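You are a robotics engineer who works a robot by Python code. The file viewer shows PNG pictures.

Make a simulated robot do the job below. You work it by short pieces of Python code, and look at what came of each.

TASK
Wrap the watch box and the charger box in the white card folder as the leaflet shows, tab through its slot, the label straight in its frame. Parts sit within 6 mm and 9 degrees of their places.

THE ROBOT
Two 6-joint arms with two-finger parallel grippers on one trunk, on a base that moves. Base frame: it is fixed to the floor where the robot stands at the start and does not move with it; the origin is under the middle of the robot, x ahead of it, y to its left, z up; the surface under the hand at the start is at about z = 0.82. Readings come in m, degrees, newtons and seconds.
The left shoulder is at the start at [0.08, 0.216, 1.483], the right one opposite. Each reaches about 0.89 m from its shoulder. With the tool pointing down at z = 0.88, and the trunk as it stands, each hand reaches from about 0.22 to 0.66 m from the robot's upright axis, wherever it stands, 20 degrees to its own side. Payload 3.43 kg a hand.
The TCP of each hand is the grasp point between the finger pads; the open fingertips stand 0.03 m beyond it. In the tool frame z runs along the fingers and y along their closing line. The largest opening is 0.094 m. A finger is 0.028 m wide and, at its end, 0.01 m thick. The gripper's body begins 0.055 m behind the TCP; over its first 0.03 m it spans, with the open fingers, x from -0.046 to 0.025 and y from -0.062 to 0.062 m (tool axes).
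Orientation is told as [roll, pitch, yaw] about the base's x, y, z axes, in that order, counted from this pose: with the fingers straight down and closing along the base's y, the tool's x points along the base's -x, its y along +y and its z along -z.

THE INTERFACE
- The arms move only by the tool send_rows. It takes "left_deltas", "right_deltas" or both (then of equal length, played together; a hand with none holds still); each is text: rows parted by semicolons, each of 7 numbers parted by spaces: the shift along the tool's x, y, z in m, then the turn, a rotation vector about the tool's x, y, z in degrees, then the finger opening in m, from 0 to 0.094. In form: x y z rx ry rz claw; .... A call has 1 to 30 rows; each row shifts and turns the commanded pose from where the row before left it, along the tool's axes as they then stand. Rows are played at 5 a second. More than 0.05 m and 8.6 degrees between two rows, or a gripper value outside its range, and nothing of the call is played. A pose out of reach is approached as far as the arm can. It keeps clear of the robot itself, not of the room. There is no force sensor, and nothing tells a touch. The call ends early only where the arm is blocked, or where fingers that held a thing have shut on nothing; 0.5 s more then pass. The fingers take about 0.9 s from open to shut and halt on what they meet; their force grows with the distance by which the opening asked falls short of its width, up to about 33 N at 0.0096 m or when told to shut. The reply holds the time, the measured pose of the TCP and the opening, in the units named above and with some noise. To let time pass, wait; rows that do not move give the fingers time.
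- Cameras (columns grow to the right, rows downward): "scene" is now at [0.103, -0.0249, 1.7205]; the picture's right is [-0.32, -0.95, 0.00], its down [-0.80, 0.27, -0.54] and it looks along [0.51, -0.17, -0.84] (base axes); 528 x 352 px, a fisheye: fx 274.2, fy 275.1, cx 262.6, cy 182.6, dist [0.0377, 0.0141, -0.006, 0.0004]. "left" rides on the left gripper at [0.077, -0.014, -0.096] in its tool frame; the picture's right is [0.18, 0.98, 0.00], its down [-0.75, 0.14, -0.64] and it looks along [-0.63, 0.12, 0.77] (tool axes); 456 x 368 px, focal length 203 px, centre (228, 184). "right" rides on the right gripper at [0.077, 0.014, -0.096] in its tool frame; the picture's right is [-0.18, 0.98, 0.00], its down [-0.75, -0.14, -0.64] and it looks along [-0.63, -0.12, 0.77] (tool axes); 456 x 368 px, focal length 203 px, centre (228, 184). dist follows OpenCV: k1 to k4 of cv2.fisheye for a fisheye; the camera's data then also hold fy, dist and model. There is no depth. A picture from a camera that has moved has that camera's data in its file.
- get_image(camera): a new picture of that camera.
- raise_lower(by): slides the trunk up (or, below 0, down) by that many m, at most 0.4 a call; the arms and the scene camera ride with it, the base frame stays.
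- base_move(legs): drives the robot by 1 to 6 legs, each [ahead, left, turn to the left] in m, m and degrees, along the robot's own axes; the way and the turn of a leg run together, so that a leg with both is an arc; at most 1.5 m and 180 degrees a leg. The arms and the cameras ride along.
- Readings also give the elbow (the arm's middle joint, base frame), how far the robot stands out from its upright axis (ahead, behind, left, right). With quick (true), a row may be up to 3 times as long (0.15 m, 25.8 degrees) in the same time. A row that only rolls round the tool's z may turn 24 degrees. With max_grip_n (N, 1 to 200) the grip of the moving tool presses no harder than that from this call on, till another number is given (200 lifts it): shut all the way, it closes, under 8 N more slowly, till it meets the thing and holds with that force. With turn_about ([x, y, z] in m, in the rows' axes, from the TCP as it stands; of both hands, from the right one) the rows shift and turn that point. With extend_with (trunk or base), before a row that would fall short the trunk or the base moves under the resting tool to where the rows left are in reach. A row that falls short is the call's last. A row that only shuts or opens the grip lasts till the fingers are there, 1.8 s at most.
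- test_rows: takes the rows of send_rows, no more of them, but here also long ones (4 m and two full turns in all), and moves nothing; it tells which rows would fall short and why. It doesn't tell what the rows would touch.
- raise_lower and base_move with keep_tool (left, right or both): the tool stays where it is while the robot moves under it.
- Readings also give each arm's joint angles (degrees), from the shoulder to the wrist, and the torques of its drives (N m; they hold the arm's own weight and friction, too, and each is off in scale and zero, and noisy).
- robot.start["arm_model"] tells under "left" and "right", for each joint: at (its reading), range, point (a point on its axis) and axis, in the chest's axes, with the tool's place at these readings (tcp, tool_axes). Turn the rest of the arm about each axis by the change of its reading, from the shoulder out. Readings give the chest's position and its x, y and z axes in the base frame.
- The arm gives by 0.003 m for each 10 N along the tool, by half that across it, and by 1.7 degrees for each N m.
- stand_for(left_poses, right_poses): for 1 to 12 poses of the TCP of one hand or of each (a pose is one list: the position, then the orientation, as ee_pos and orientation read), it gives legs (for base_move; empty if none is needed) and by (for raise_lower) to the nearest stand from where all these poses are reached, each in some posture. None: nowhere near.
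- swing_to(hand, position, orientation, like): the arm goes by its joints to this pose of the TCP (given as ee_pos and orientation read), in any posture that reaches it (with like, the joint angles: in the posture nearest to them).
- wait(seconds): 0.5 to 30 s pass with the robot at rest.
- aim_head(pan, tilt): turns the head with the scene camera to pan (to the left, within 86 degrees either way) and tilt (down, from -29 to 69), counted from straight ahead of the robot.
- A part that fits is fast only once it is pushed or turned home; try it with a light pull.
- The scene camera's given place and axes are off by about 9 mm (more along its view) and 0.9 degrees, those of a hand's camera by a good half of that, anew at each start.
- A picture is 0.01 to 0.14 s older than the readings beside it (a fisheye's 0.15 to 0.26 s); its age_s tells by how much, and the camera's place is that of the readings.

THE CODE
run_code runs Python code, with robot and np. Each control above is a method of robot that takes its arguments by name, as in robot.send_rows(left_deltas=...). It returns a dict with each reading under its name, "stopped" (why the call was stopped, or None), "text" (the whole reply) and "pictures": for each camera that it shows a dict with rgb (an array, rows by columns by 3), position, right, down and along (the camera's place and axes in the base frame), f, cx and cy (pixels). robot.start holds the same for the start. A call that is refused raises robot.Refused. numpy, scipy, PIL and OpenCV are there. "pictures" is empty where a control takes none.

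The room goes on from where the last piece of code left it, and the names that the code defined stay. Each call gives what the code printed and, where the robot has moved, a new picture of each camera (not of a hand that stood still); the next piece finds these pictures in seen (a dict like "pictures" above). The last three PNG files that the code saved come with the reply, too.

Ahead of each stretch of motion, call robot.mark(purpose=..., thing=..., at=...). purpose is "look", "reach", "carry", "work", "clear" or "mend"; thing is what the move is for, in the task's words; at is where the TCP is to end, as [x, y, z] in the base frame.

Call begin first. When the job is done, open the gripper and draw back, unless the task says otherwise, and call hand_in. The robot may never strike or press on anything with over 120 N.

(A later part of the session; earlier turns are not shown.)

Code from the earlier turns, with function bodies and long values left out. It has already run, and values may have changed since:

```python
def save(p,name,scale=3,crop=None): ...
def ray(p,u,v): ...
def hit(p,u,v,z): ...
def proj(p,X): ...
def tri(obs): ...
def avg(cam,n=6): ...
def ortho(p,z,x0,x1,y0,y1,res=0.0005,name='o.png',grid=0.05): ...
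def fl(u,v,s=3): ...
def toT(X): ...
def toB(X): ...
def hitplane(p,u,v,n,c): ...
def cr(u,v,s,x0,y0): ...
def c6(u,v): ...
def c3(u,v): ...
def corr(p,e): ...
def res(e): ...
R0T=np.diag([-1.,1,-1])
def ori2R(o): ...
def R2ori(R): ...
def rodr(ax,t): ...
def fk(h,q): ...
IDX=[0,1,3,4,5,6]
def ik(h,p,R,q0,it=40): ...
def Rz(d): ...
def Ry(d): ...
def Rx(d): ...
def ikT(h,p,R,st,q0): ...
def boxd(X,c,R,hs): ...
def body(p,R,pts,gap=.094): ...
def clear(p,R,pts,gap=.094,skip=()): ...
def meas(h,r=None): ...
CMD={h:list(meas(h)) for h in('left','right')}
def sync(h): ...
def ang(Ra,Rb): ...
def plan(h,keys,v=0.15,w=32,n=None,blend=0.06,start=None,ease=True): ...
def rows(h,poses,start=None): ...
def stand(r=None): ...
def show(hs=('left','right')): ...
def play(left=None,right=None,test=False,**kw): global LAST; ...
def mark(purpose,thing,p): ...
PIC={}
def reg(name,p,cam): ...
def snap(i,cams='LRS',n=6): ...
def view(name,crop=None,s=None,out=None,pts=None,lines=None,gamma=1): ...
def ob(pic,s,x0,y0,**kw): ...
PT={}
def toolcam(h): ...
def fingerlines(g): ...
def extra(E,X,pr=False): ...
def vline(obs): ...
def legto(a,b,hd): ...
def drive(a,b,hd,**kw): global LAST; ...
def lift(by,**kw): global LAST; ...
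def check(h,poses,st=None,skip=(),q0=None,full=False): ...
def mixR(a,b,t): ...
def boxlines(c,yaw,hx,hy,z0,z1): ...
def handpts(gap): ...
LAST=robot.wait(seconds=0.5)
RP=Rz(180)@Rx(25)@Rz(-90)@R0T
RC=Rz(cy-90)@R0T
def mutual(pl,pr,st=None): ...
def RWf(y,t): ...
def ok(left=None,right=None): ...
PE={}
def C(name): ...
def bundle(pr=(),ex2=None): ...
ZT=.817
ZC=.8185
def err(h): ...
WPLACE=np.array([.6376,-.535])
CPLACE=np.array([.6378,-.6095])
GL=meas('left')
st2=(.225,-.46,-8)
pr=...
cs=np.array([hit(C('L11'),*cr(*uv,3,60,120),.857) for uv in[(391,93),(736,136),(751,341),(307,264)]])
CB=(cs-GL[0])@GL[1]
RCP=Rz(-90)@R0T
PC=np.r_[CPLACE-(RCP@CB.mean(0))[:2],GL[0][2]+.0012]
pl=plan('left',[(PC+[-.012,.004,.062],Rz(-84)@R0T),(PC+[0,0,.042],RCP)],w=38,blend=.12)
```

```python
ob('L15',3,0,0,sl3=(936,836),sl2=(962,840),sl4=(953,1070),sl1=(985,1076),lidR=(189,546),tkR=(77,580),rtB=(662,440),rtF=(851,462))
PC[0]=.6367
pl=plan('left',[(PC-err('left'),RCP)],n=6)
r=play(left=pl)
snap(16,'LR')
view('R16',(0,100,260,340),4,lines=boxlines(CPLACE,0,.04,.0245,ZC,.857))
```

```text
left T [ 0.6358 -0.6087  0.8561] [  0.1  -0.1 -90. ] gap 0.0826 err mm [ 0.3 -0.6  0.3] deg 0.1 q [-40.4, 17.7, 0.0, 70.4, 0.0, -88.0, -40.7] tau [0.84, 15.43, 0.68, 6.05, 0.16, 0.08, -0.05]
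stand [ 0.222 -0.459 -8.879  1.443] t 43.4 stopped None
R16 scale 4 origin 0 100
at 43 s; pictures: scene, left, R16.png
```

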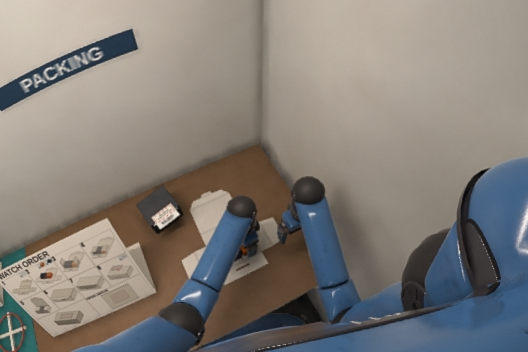

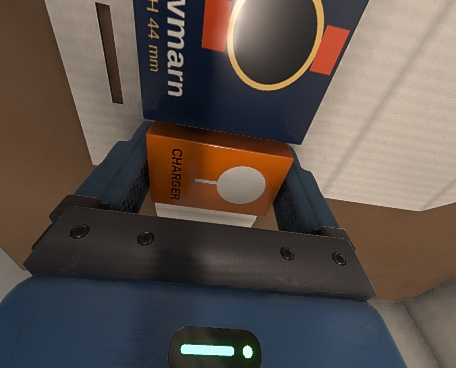

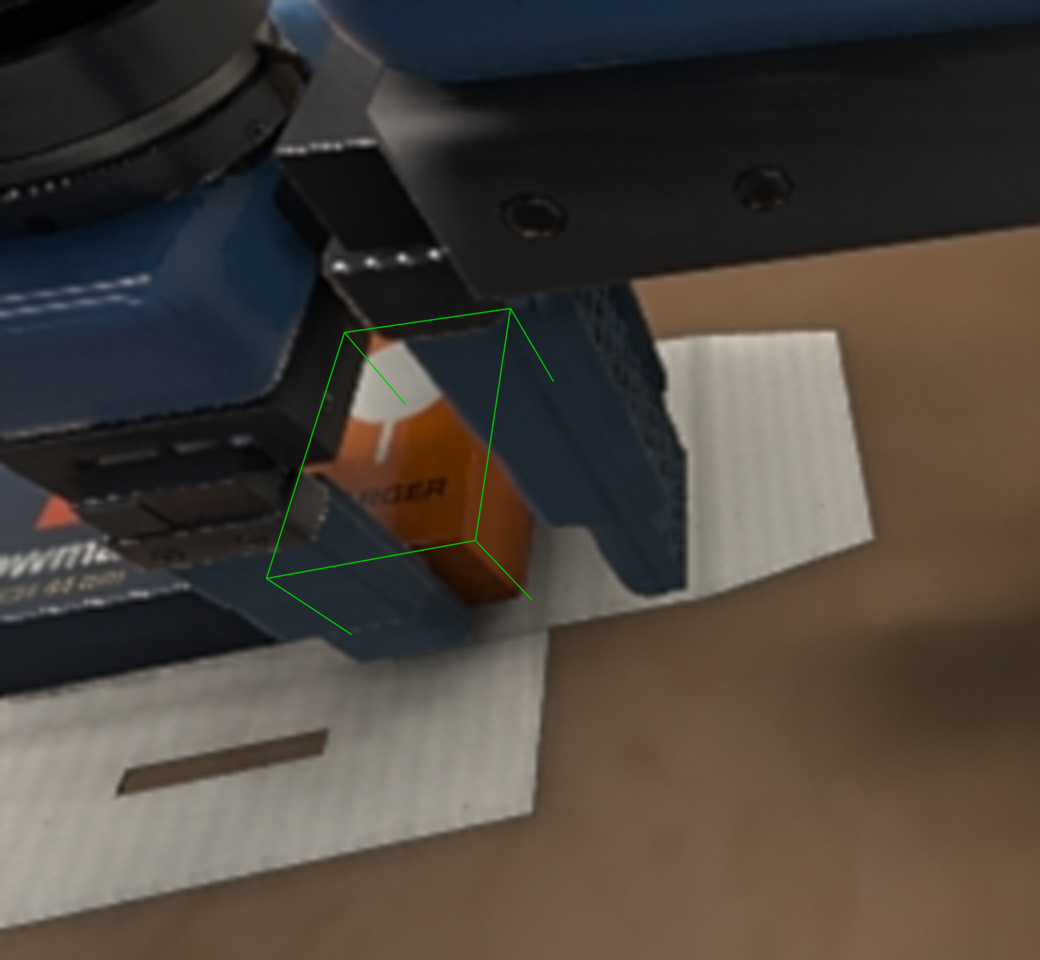

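```python
def at(pt,R,tp): return np.array(pt)-R@np.array(tp)
G=.066;TIP={'left':-.3902,'right':-.7372};SG={'left':1,'right':-1};AC=.637
RS={h:Rx(-1.8*SG[h])@R0T for h in SG}
def pad(h,inw,z,R=None,g=G,a=AC): 
    R=RS[h] if R is None else R
    return at([a,TIP[h]-SG[h]*inw,z],R,[0,SG[h]*g/2,.03])
mark('clear','charger box',CMD['left'][0]+[0,0,.055])
r=play(left=[(CMD['left'][0],RCP,.094)])
tl=pad('left',-.006,ZT+.005);tr=pad('right',-.006,ZT+.005)
pl=plan('left',[(CMD['left'][0]+[0,0,.055],RCP,.094),(tl+[0,0,.055],Rz(-12)@RS['left'],G),(tl,RS['left'],G)],w=38,v=.13,blend=.07)
pr=[tuple(CMD['right'])]*5+plan('right',[(tr+[0,0,.035],RS['right'],G),(tr,RS['right'],G)],n=len(pl)-5,blend=.15)
check('left',pl);check('right',pr);mutual(pl,pr)
mark('reach','side flaps of the folder',tl)
if ok(pl,pr): r=play(left=pl,right=pr)
snap(17)
view('L17',(60,120,456,368),3);view('R17',(0,120,396,368),3)
```

```text
left T [ 0.6361 -0.6089  0.8558] [  0.   -0.1 -90. ] gap 0.0939 err mm [ 0.6 -0.9 -0. ] deg 0.1 q [-40.4, 17.8, 0.0, 70.2, 0.0, -87.9, -40.7] tau [-0.01, 15.05, 0.73, 6.3, 0.13, 0.02, -0.07]
stand [ 0.223 -0.459 -8.879  1.442] t 44.1 stopped None
left end q [-18.  -3.   0.  96.   2. -92.  27.] margin 12.7 ikerr 0.0 dq 6 {'table': 0.005}
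right end q [ -4.   2.   0.  90.   2. -92.  -5.] margin 5.6 ikerr 0.0001 dq 3 {'table': 0.005, 'rwall': 0.048}
between arms 0.042 at 0 of 16
every row is in reach
left T [ 0.6363 -0.4152  0.8527] [-1.8  0.   0.1] gap 0.066 err mm [-0.7  1.1 -0.3] deg 0.1 q [-17.9, -3.0, 0.0, 95.8, 1.6, -92.1, 26.9] tau [1.1, 7.63, 0.93, 6.67, 0.14, 0.08, -0.08]
right T [ 0.6357 -0.7098  0.8539] [ 1.7 -0.2 -0.1] gap 0.0664 err mm [-1.3  1.3  0.9] deg 0.2 q [-3.8, 2.1, 0.0, 90.3, 1.7, -92.4, -4.8] tau [-0.64, 9.77, -0.07, 6.4, 0.08, 0.18, -0.04]
stand [ 0.223 -0.459 -8.879  1.443] t 47.7 stopped None
L17 scale 3 origin 60 120
R17 scale 3 origin 0 120
at 48 s; pictures: scene, right, left, L17.png, R17.png
```

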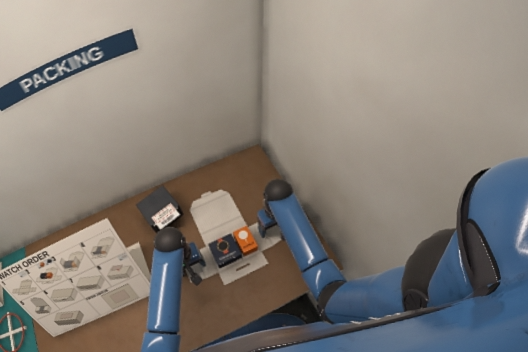

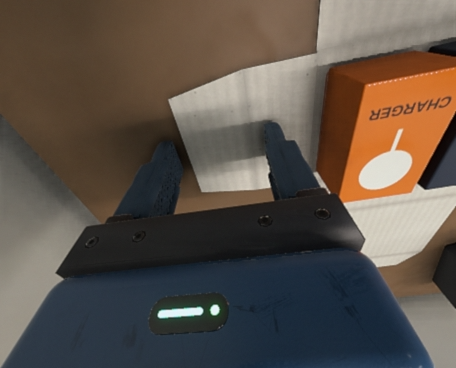

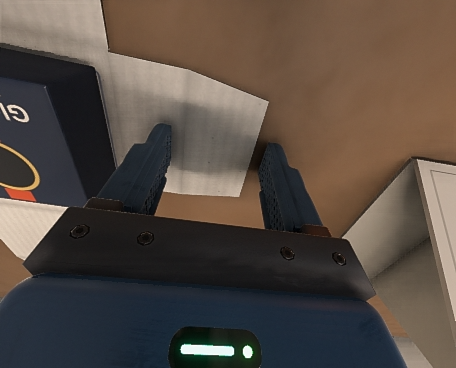

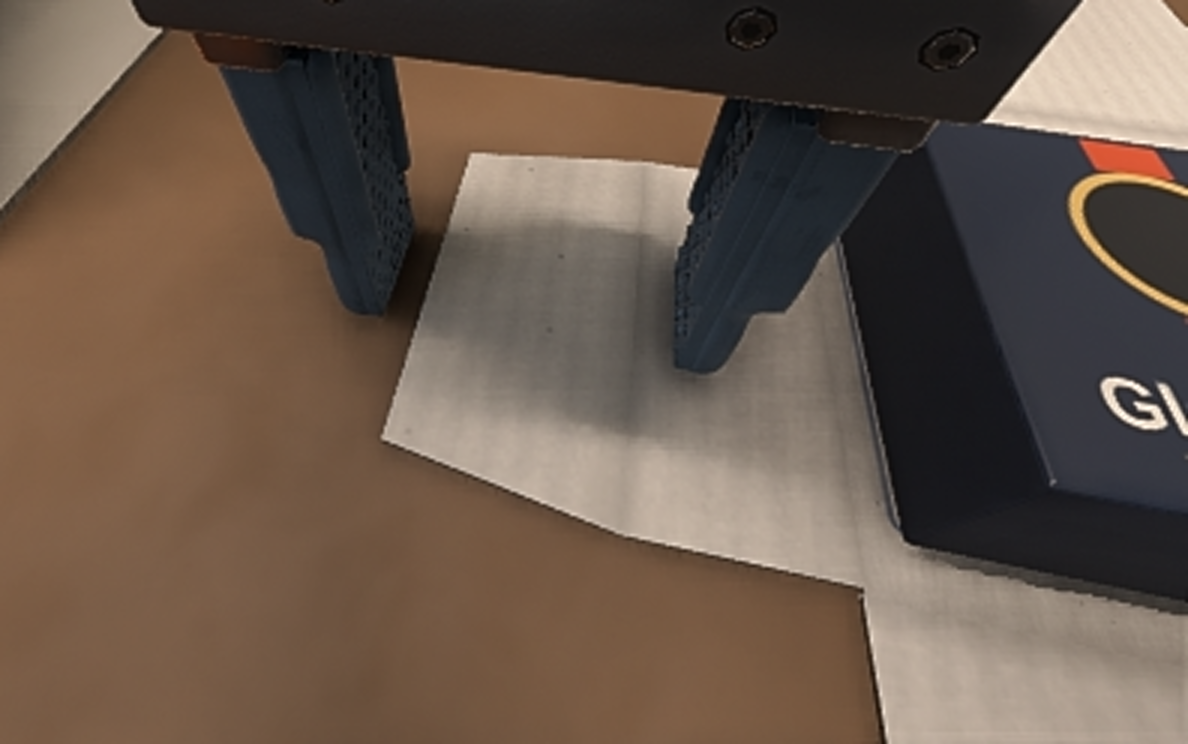

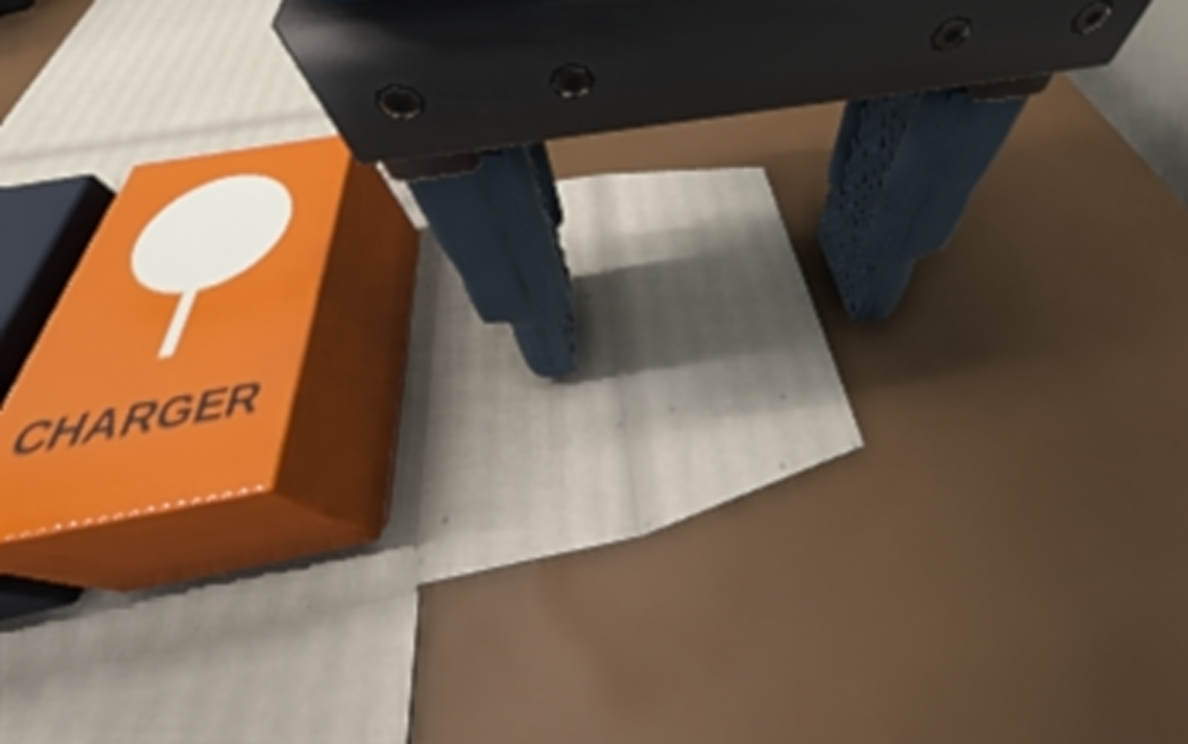

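```python
ob('L17',3,60,120,ltF=(381,439),ltB=(470,153),lwF=(621,535),bFL=(863,589))
ob('R17',3,0,120,rtF=(864,446),rtB=(764,167),rwF=(640,536),bFR=(417,584))
bundle('ltF ltB rtF rtB bFL bFR fL fR sl1 sl3 lidL lidR'.split())
print(PE['L17'],PE['R17'])
TAU0={h:np.array(LAST[h+'_joint torques']) for h in CMD}
def force(h,tp=(0,0,.03)):
    q=LAST[h+'_joint angles'];p,R,pts,axs=fk(h,q);c=p+R@np.array(tp)
    J=np.array([np.cross(axs[i],c-pts[i]) for i in IDX]);w=1/np.array([.5,.55,.3,.1,.08,.04])
    F=np.linalg.lstsq(J*w[:,None],(np.array(LAST[h+'_joint torques'])-TAU0[h])[IDX]*w,rcond=None)[0]
    return (Rz(stand()[2])@F).round(1)
def rep():
    for h in CMD:
        p,R,g=meas(h);print(h,'pad',(p+R@[0,SG[h]*g/2,.03]).round(4),'push',force(h))
pl=plan('left',[(pad('left',-.004,ZT)-err('left'),)],n=3);pr=plan('right',[(pad('right',-.004,ZT)-err('right'),)],n=3)
r=play(left=pl,right=pr);rep()
```

```text
{'left': array([-0.0068, -0.0017,  0.0008,  0.0036, -0.0013, -0.0005]), 'right': array([-0.0046, -0.0059, -0.0055, -0.004 , -0.0082,  0.003 ]), 'scene': array([-0.0099, -0.0037,  0.0042,  0.0091,  0.0199,  0.0036])}
ltF [ 0.595  -0.3906  0.8191] {'R2': 0.3, 'L0': 0.4, 'S0': 0.3, 'S4': 0.6, 'S5': 0.6, 'S2': 0.5, 'L9': 0.2, 'L17': 0.0}
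ltB [ 0.6775 -0.3906  0.8201] {'R2': 0.1, 'L1': 0.4, 'S0': 0.8, 'R3': 0.2, 'S4': 0.4, 'S5': 0.2, 'S2': 0.4, 'L9': 0.2, 'L17': 0.1}
rtF [ 0.595  -0.736   0.8191] {'R2': 0.1, 'R14': 0.1, 'L15': 0.2, 'R17': 0.1}
rtB [ 0.6783 -0.736   0.8193] {'S0': 0.3, 'R14': 0.2, 'L15': 0.5, 'R17': 0.2}
bFL [ 0.5864 -0.4852  0.8201] {'R2': 0.2, 'R0': 0.2, 'S0': 0.5, 'L17': 0.1}
bFR [ 0.5868 -0.6412  0.8197] {'R2': 0.1, 'R14': 0.3, 'R17': 0.1}
fL [ 0.5402 -0.4846  0.8194] {'R2': 0.2, 'R0': 0.2, 'S0': 0.5, 'S4': 0.2, 'S5': 0.3, 'S2': 0.1, 'R9': 0.1}
fR [ 0.5404 -0.6415  0.8195] {'R2': 0.4, 'R0': 0.3, 'S4': 0.6, 'R14': 0.1}
sl1 [ 0.5646 -0.5387  0.8194] {'R2': 0.0, 'R0': 0.1, 'R9': 0.2, 'R14': 0.3, 'L15': 0.2}
sl3 [ 0.571  -0.5873  0.8192] {'R2': 0.3, 'R0': 0.3, 'R9': 0.3, 'R14': 0.2, 'L15': 0.2}
lidL [ 0.8394 -0.4841  0.8195] {'L1': 0.9, 'S0': 0.6, 'R3': 0.3, 'R14': 0.1}
lidR [ 0.8416 -0.6418  0.8185] {'L1': 0.3, 'S0': 0.2, 'R3': 0.2, 'L15': 0.1}
[ 0.0003  0.0005 -0.0003 -0.0006  0.0001 -0.0003] [-0.0003  0.0002  0.0002 -0.0003 -0.0008 -0.0005]
left T [ 0.6358 -0.418   0.8519] [-1.5  0.   0. ] gap 0.0666 err mm [-1.9  1.4  3.6] deg 0.3 q [-18.3, -2.5, 0.0, 94.8, 1.3, -91.7, 27.3] tau [-0.74, 8.27, 0.41, 5.28, 0.85, 0.76, -0.01]
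right T [ 0.6371 -0.708   0.8509] [ 1.4 -0.2 -0.3] gap 0.0664 err mm [-1.2  2.5  3.8] deg 0.5 q [-4.1, 2.4, 0.0, 89.3, 1.5, -91.8, -4.6] tau [0.13, 8.13, -0.01, 4.06, 0.1, 0.81, -0.17]
stand [ 0.221 -0.457 -8.873  1.443] t 48.4 stopped None
left pad [ 0.6358 -0.3855  0.821 ] push [ 1.2 -4.4 -6. ]
right pad [ 0.6371 -0.7405  0.8201] push [ 2.7 -0.1 -9.4]
at 48 s; pictures: scene
```

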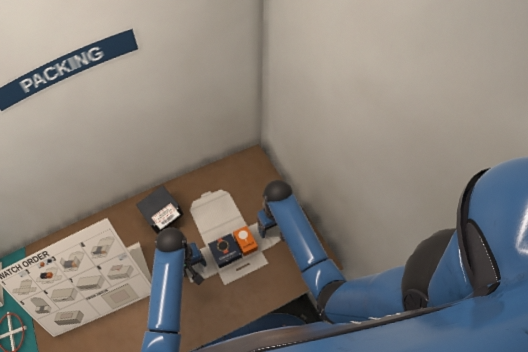

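```python
def step(l=None,r=None,n=2):
    D={}
    if l is not None: D['left']=plan('left',[(CMD['left'][0]+np.array(l)/1000,)],n=n)
    if r is not None: D['right']=plan('right',[(CMD['right'][0]+np.array(r)/1000,)],n=n)
    play(**D);rep()
mark('work','side flaps of the folder',pad('left',.09,.87))
pl=plan('left',[(CMD['left'][0]+[0,0,.003],),(CMD['left'][0]+[0,-.0045,.003],)],n=3,blend=0)
pr=plan('right',[(CMD['right'][0]+[0,0,.0028],),(CMD['right'][0]+[0,.0045,.0028],)],n=3,blend=0)
r=play(left=pl,right=pr);rep()
snap(18,'LR')
view('L18',(140,150,300,310),6,gamma=.6);view('R18',(190,150,350,310),6,gamma=.6)
```

```text
left T [ 0.6377 -0.423   0.8531] [-1.7  0.  -0. ] gap 0.0661 err mm [-0.   0.9  1.8] deg 0.1 q [-18.9, -2.1, 0.0, 94.8, 1.5, -91.9, 27.8] tau [0.5, 8.96, 0.49, 6.7, 0.28, 0.0, -0.04]
right T [ 0.6385 -0.7066  0.8516] [ 1.5 -0.1 -0.2] gap 0.0664 err mm [ 0.2 -0.6  1.7] deg 0.4 q [-4.7, 2.4, 0.0, 89.5, 1.5, -92.0, -4.0] tau [-0.78, 9.11, 0.33, 5.8, 0.65, 0.37, -0.08]
stand [ 0.222 -0.458 -8.884  1.443] t 49.4 stopped None
left pad [ 0.6377 -0.3908  0.8221] push [-0.5 -0.5  1.3]
right pad [ 0.6385 -0.739   0.8207] push [ 0.9  2.2 -2.7]
L18 scale 6 origin 140 150
R18 scale 6 origin 190 150
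at 49 s; pictures: scene, right, left, L18.png, R18.png
```

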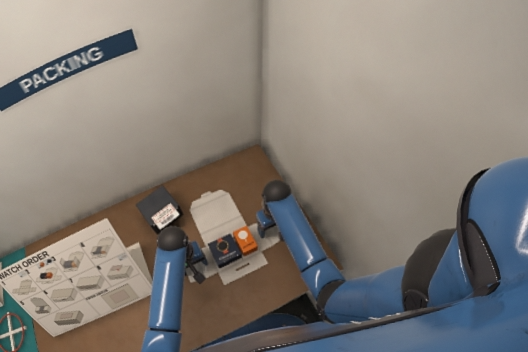

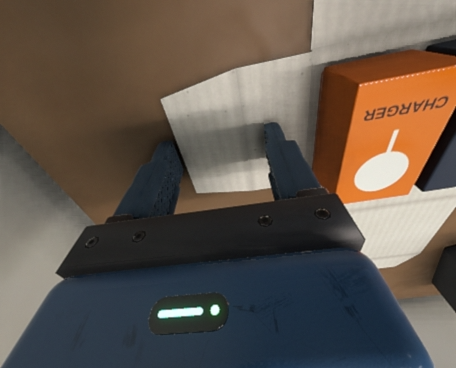

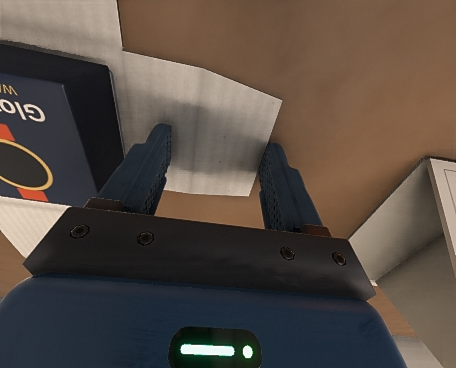

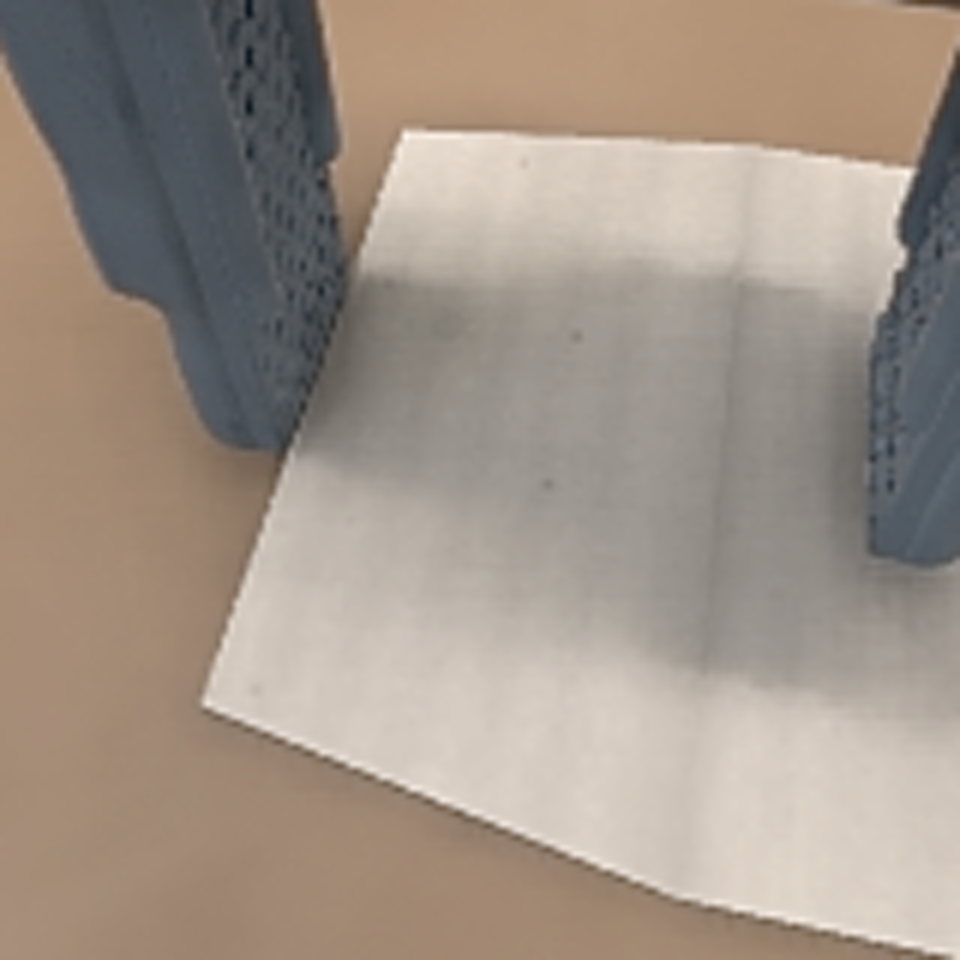

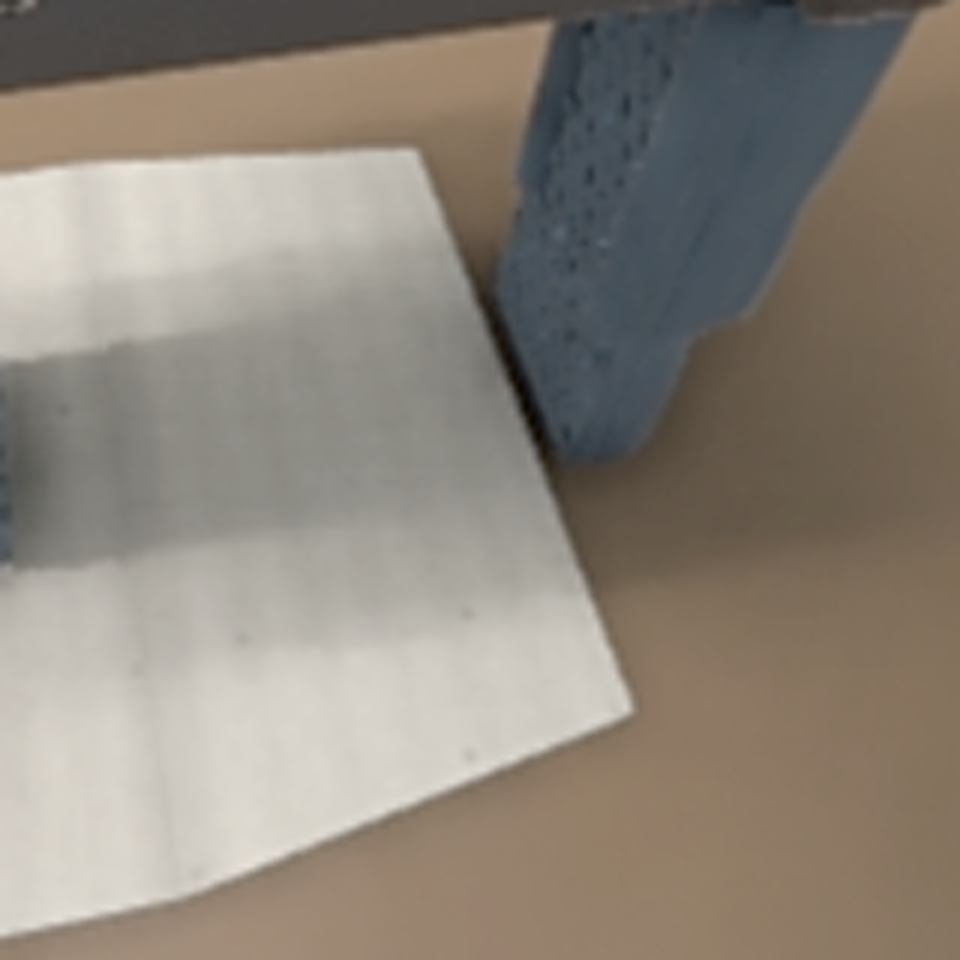

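```python
print(hit(C('L18'),*cr(201,706,6,140,150),.8195),hit(C('L18'),*cr(403,129,6,140,150),.8195))
print(hit(C('R18'),*cr(636,711,6,190,150),.8195),hit(C('R18'),*cr(417,147,6,190,150),.8195))
for n in('L17','L18','R17','R18'): print(n,PIC[n]['position'])
for i in range(3):
    q=robot.get_image(camera='left');print(q.keys(),q['pictures']['left']['position'])
view('L18',(165,255,205,285),25,gamma=.7)
view('L16',(325,255,375,295),20,gamma=.7)
```

```text
[ 0.5955 -0.3905  0.8195] [ 0.6781 -0.3905  0.8195]
[ 0.5956 -0.7359  0.8195] [ 0.6793 -0.7358  0.8195]
L17 [ 0.5586 -0.4262  0.9503]
L18 [ 0.5611 -0.4341  0.949 ]
R17 [ 0.5582 -0.6992  0.9509]
R18 [ 0.5604 -0.6938  0.9487]
dict_keys(['stopped', 'text', 'taken', 'pictures']) [ 0.6674 -0.2406  0.949 ]
dict_keys(['stopped', 'text', 'taken', 'pictures']) [ 0.6674 -0.2406  0.949 ]
dict_keys(['stopped', 'text', 'taken', 'pictures']) [ 0.6674 -0.2406  0.949 ]
L18 scale 25 origin 165 255
L16 scale 20 origin 325 255
at 49 s; pictures: L18.png, L16.png
```

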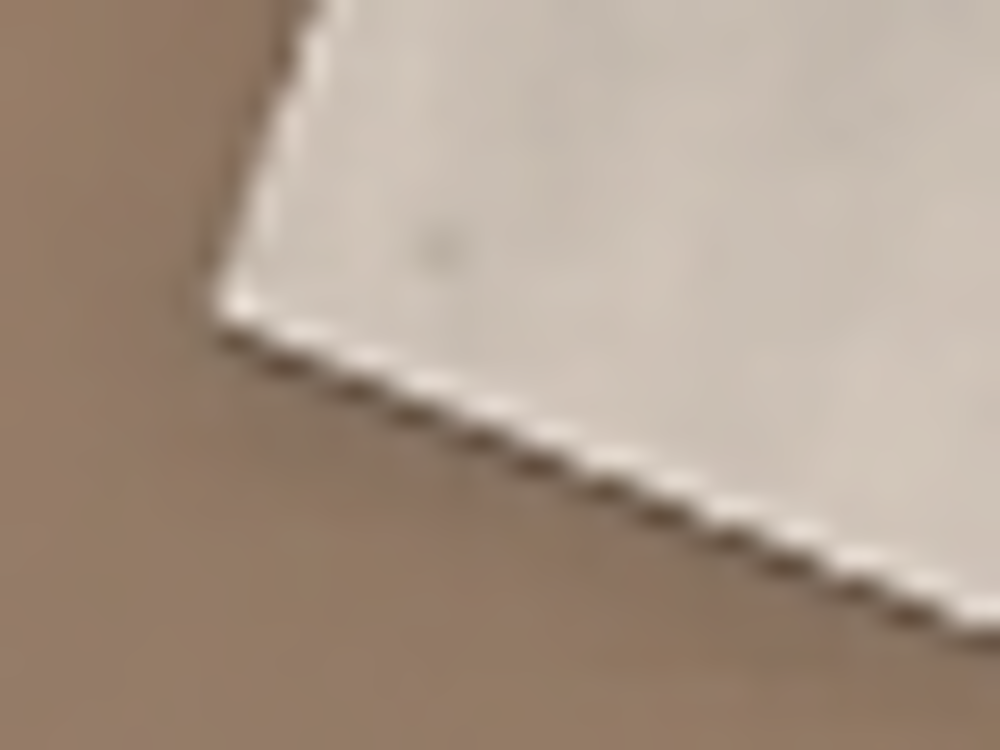

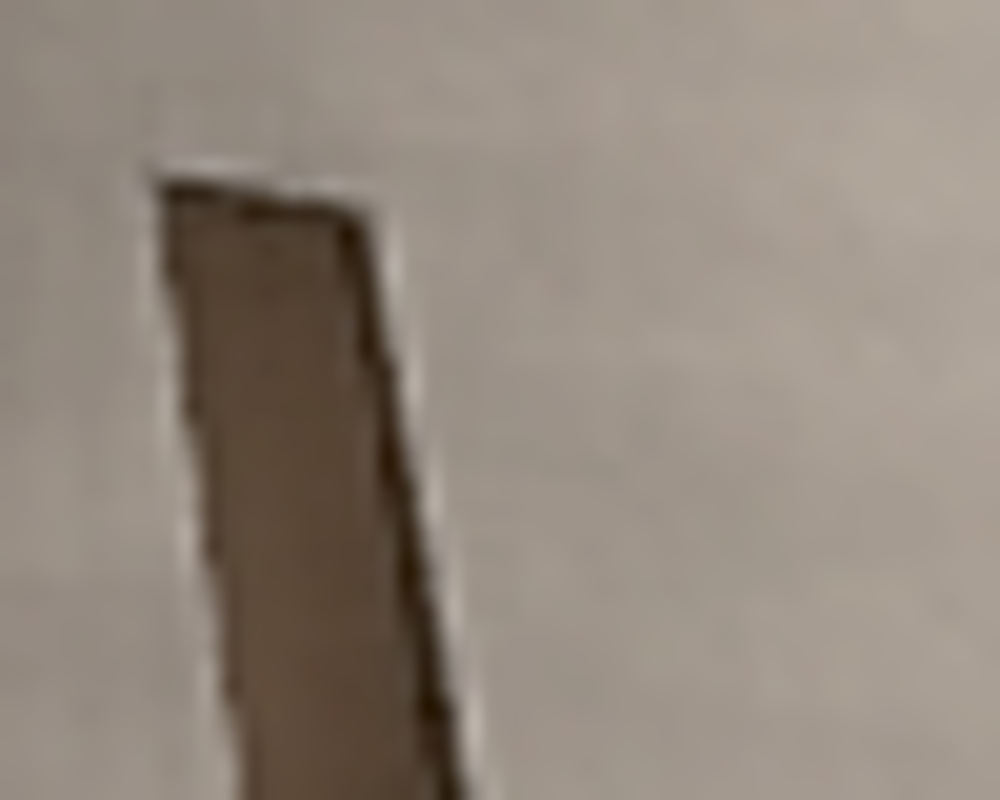

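```python
c=CMD['left'][0];pl=[(c+[0,.0025,-.0003],RS['left'],G),(c+[0,.002,-.0012],RS['left'],G),(c+[0,.0005,-.0012],RS['left'],G),(c+[0,-.001,-.0012],RS['left'],G)]
c=CMD['right'][0];pr=plan('right',[(c+[0,.0028,0],)],n=4)
r=play(left=pl,right=pr);rep()
snap(19,'LR')
def edges(h): 
    return [[PT['ltB'],PT['ltF'],PT['lwF'],PT['bFL']]] if h=='left' else [[PT['rtB'],PT['rtF'],PT['rwF'],PT['bFR']]]
view('L19',(140,150,300,310),6,gamma=.6,pts=edges('left')[0]);view('R19',(190,150,350,310),6,gamma=.6,pts=edges('right')[0])
```

```text
left T [ 0.6387 -0.4239  0.8502] [-1.7  0.1  0.1] gap 0.066 err mm [1.  0.9 0.1] deg 0.2 q [-19.0, -2.0, 0.0, 94.5, 1.4, -91.8, 28.0] tau [-0.4, 10.19, 0.85, 6.28, 0.53, 0.47, -0.02]
right T [ 0.6389 -0.7036  0.8527] [ 1.5 -0.1 -0.2] gap 0.0665 err mm [ 0.6 -0.4  2.8] deg 0.4 q [-5.1, 2.4, 0.0, 89.5, 1.5, -91.9, -3.6] tau [-1.32, 8.56, -0.02, 5.52, 0.75, 0.28, -0.08]
stand [ 0.222 -0.457 -8.867  1.443] t 50.5 stopped None
left pad [ 0.6386 -0.3918  0.8192] push [ 0.8 -2.6 -1.1]
right pad [ 0.6388 -0.7361  0.8218] push [ 0.6  2.8 -3.3]
L19 scale 6 origin 140 150
R19 scale 6 origin 190 150
at 51 s; pictures: scene, right, L19.png, R19.png
```

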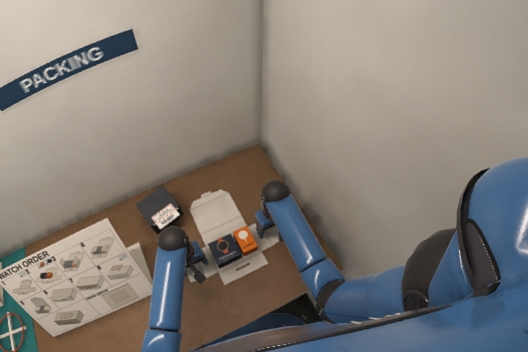

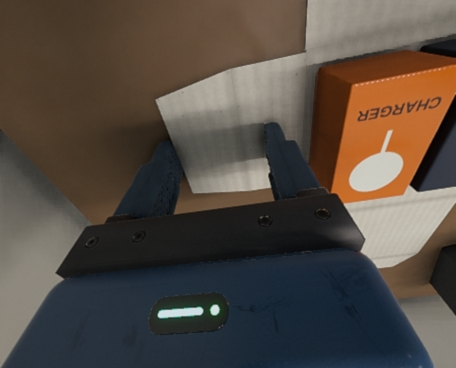

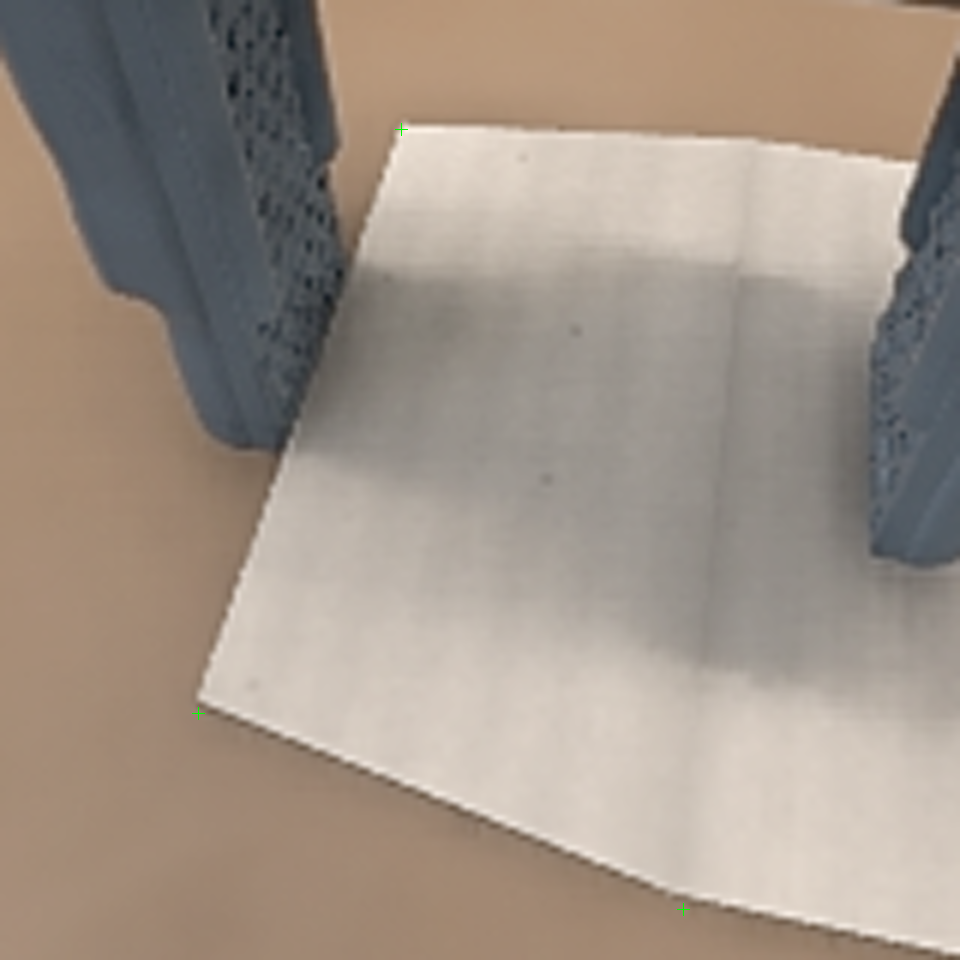

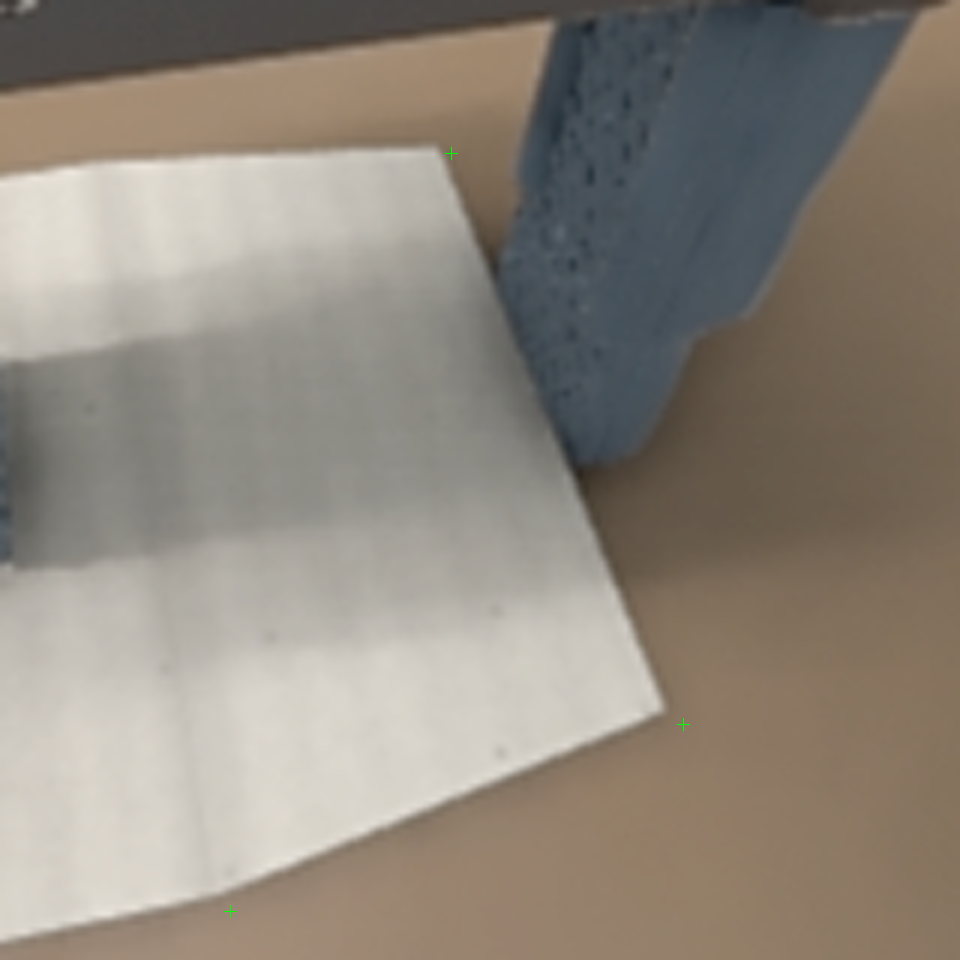

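```python
C0={h:CMD[h][0].copy() for h in CMD};C0['right'][2]+=.0008
def arc1(h,hs): 
    return [(C0[h]+[0,-SG[h]*(.0009+.051-np.sqrt(.051**2-z*z)),z],RS[h],G) for z in hs]
hs=[0,.002,.005,.009,.014,.02,.025,.028]
r=play(left=arc1('left',hs),right=arc1('right',hs));rep()
snap(20)
view('L20',(60,120,456,368),3,pts=edges('left')[0]);view('R20',(0,120,396,368),3,pts=edges('right')[0])
```

```text
left T [ 0.6394 -0.434   0.8784] [-1.7  0.1 -0. ] gap 0.066 err mm [1.7 0.  0.3] deg 0.1 q [-20.4, -1.3, 0.0, 98.5, 1.6, -96.5, 29.5] tau [0.62, 9.72, 0.76, 6.45, 0.22, 0.05, -0.05]
right T [ 0.6378 -0.6931  0.8775] [ 1.6 -0.1 -0. ] gap 0.0662 err mm [-0.6  0.8 -1.2] deg 0.2 q [-6.5, 2.0, 0.0, 94.9, 1.7, -96.7, -2.1] tau [-0.11, 10.36, 0.33, 6.66, 0.16, 0.15, -0.11]
stand [ 0.222 -0.458 -8.879  1.443] t 52.6 stopped None
left pad [ 0.6394 -0.402   0.8474] push [-0.1 -0.4  0.9]
right pad [ 0.6378 -0.7253  0.8466] push [-0.1  0.2  1.2]
L20 scale 3 origin 60 120
R20 scale 3 origin 0 120
at 53 s; pictures: scene, right, left, L20.png, R20.png
```

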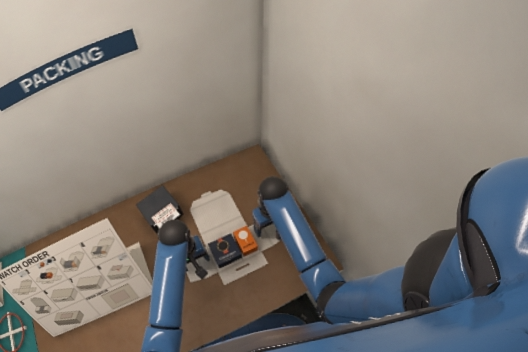

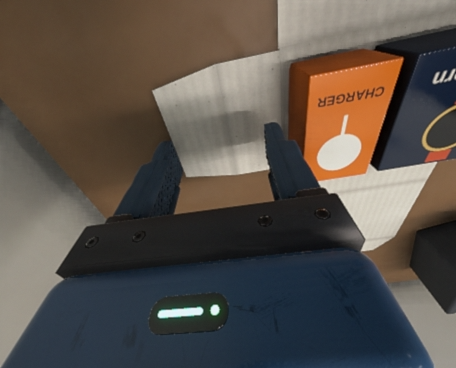

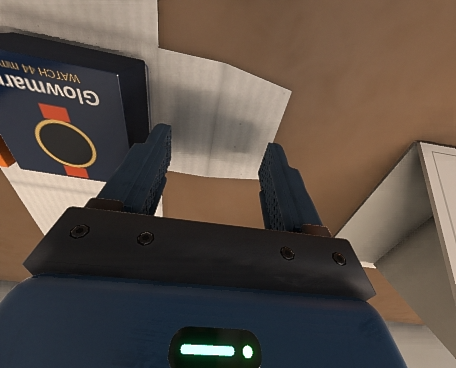

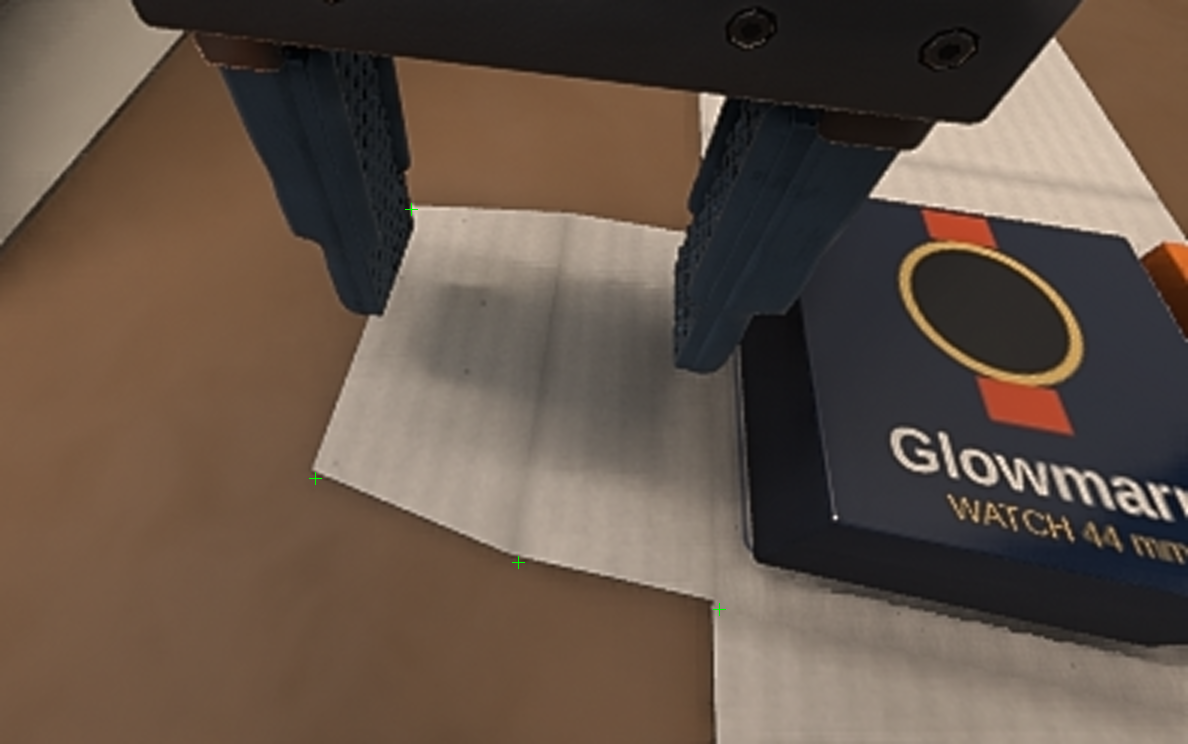

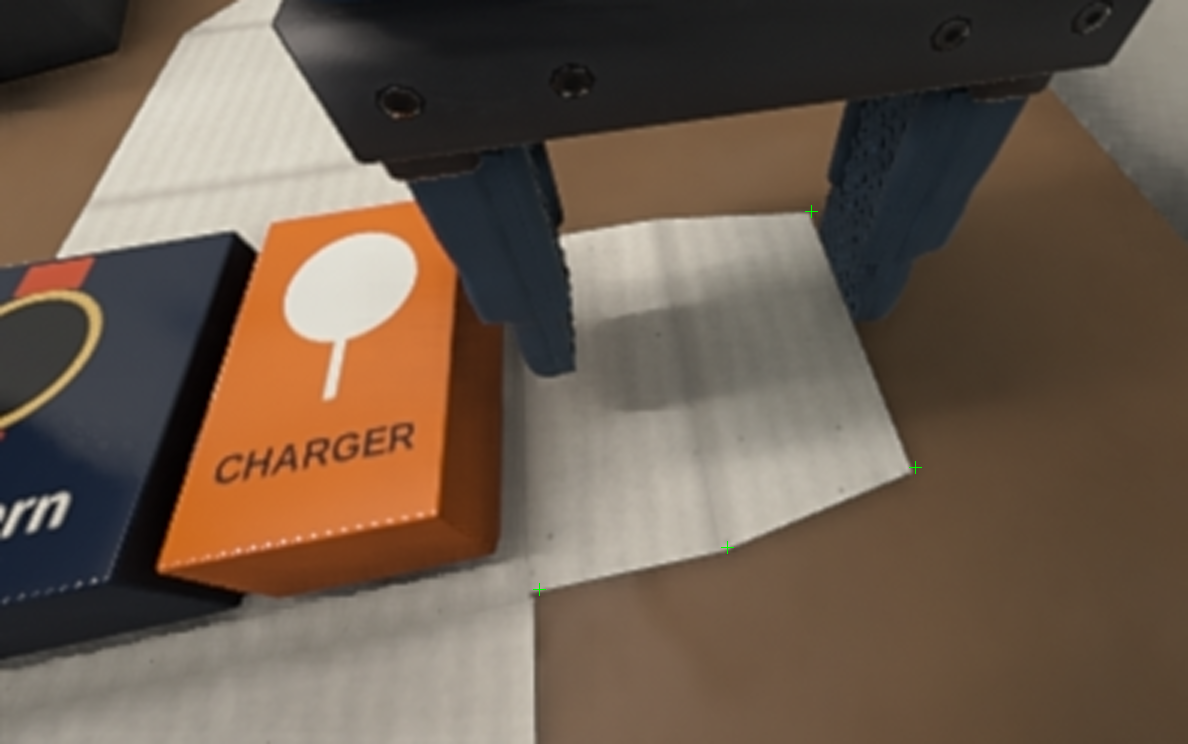

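```python
mark('mend','right side flap',pad('right',.018,.856))
c=C0['right']-[0,0,.0008]
pr=[(c+np.array(d)/1000,RS['right'],G) for d in[(0,5,20),(0,-1,9),(0,-3,2),(0,-3,0),(0,-1,0),(0,1,0),(0,2.5,0)]]
r=play(right=pr);rep()
snap(21,'LR')
view('L21',(60,120,456,368),3,pts=edges('left')[0]);view('R21',(190,150,350,310),6,gamma=.6,pts=edges('right')[0])
```

```text
right T [ 0.6399 -0.7011  0.8511] [ 1.4 -0.2 -0.2] gap 0.0665 err mm [ 1.6 -0.4  1.2] deg 0.5 q [-5.4, 2.5, 0.0, 89.5, 1.4, -91.9, -3.2] tau [-2.35, 7.99, -0.06, 5.37, 0.97, 0.07, 0.01]
stand [ 0.222 -0.458 -8.896  1.443] t 54.3 stopped None
left pad [ 0.6393 -0.4024  0.8473] push [-0.3 -0.3  1.4]
right pad [ 0.6399 -0.7336  0.8203] push [-0.3  4.  -3.1]
L21 scale 3 origin 60 120
R21 scale 6 origin 190 150
at 54 s; pictures: scene, right, L21.png, R21.png
```

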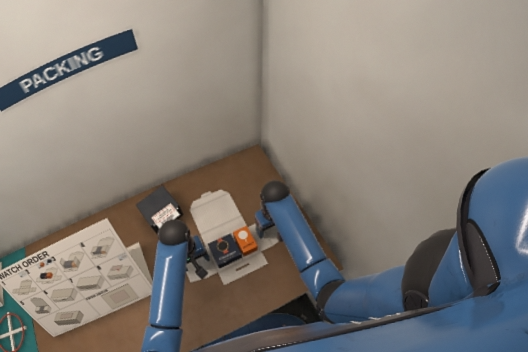

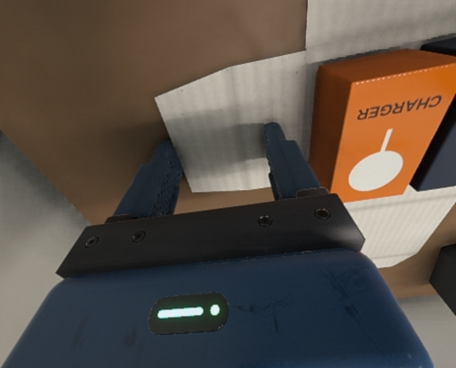

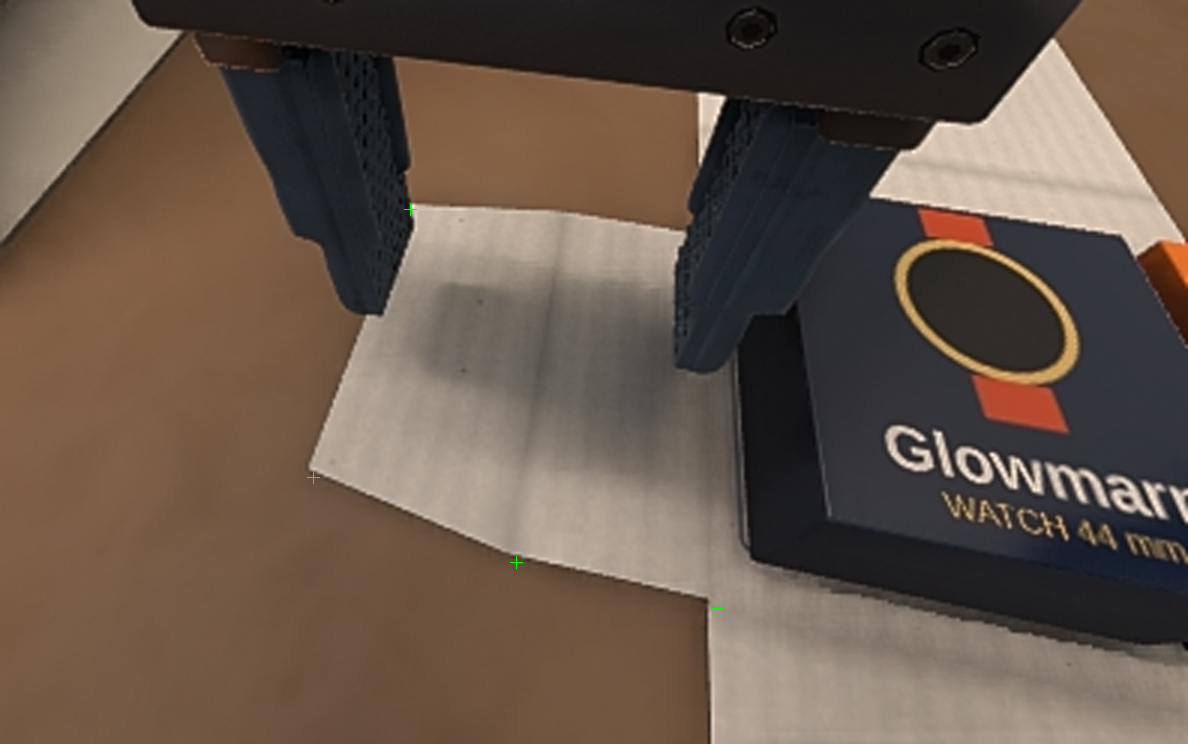

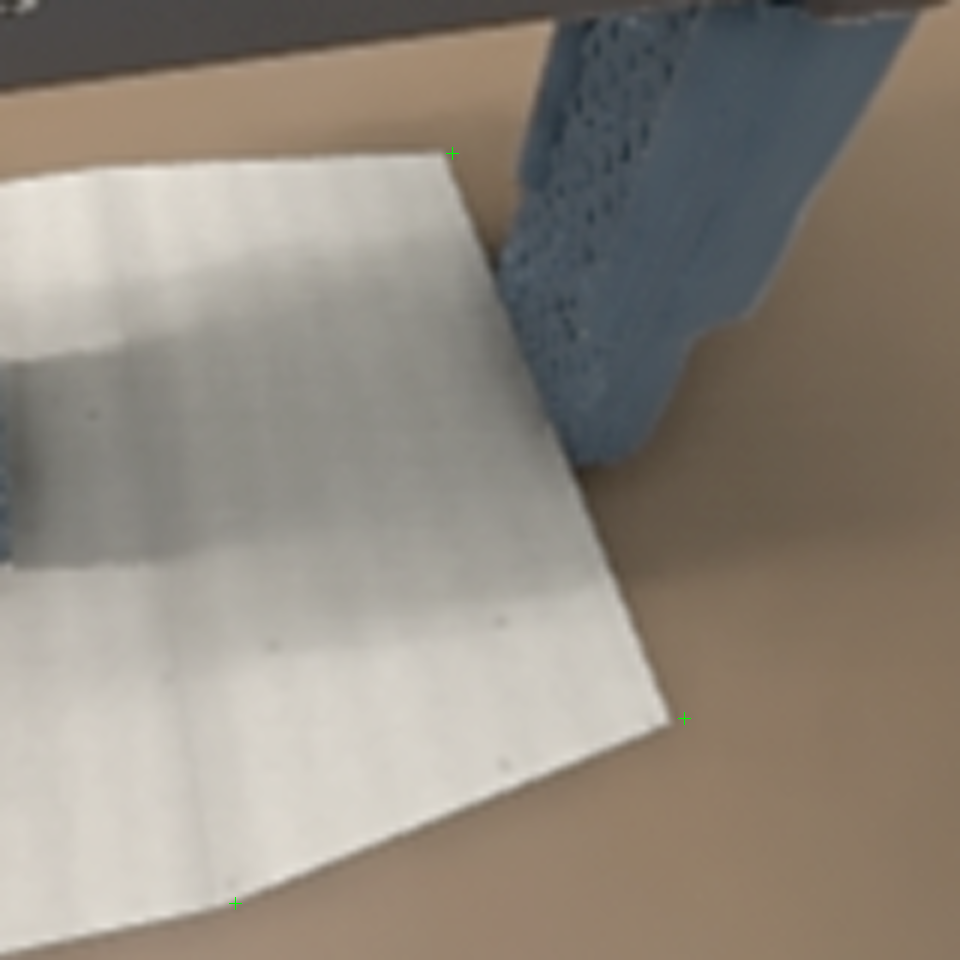

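```python
c=CMD['right'][0].copy()
pr=[(c+np.array([0,i,h+.5])/1000,RS['right'],G) for h,i in[(3,2),(10,4.5),(19,8),(27,12)]]
r=play(right=pr);rep()
snap(22,'LR')
view('L22',(60,120,456,368),3,pts=edges('left')[0]);view('R22',(0,120,396,368),3,pts=edges('right')[0])
```

```text
right T [ 0.6396 -0.6882  0.8762] [ 1.6 -0.2 -0.1] gap 0.0664 err mm [ 1.3  0.5 -1.2] deg 0.3 q [-7.3, 2.0, 0.0, 94.6, 1.7, -96.4, -1.2] tau [-0.16, 10.12, 0.22, 6.18, 0.13, 0.0, -0.07]
stand [ 0.222 -0.458 -8.879  1.443] t 55.4 stopped None
left pad [ 0.6397 -0.4019  0.8471] push [-0.1 -0.2 -1. ]
right pad [ 0.6397 -0.7206  0.8453] push [-0.7  0.1  0.5]
L22 scale 3 origin 60 120
R22 scale 3 origin 0 120
at 55 s; pictures: scene, right, L22.png, R22.png
```

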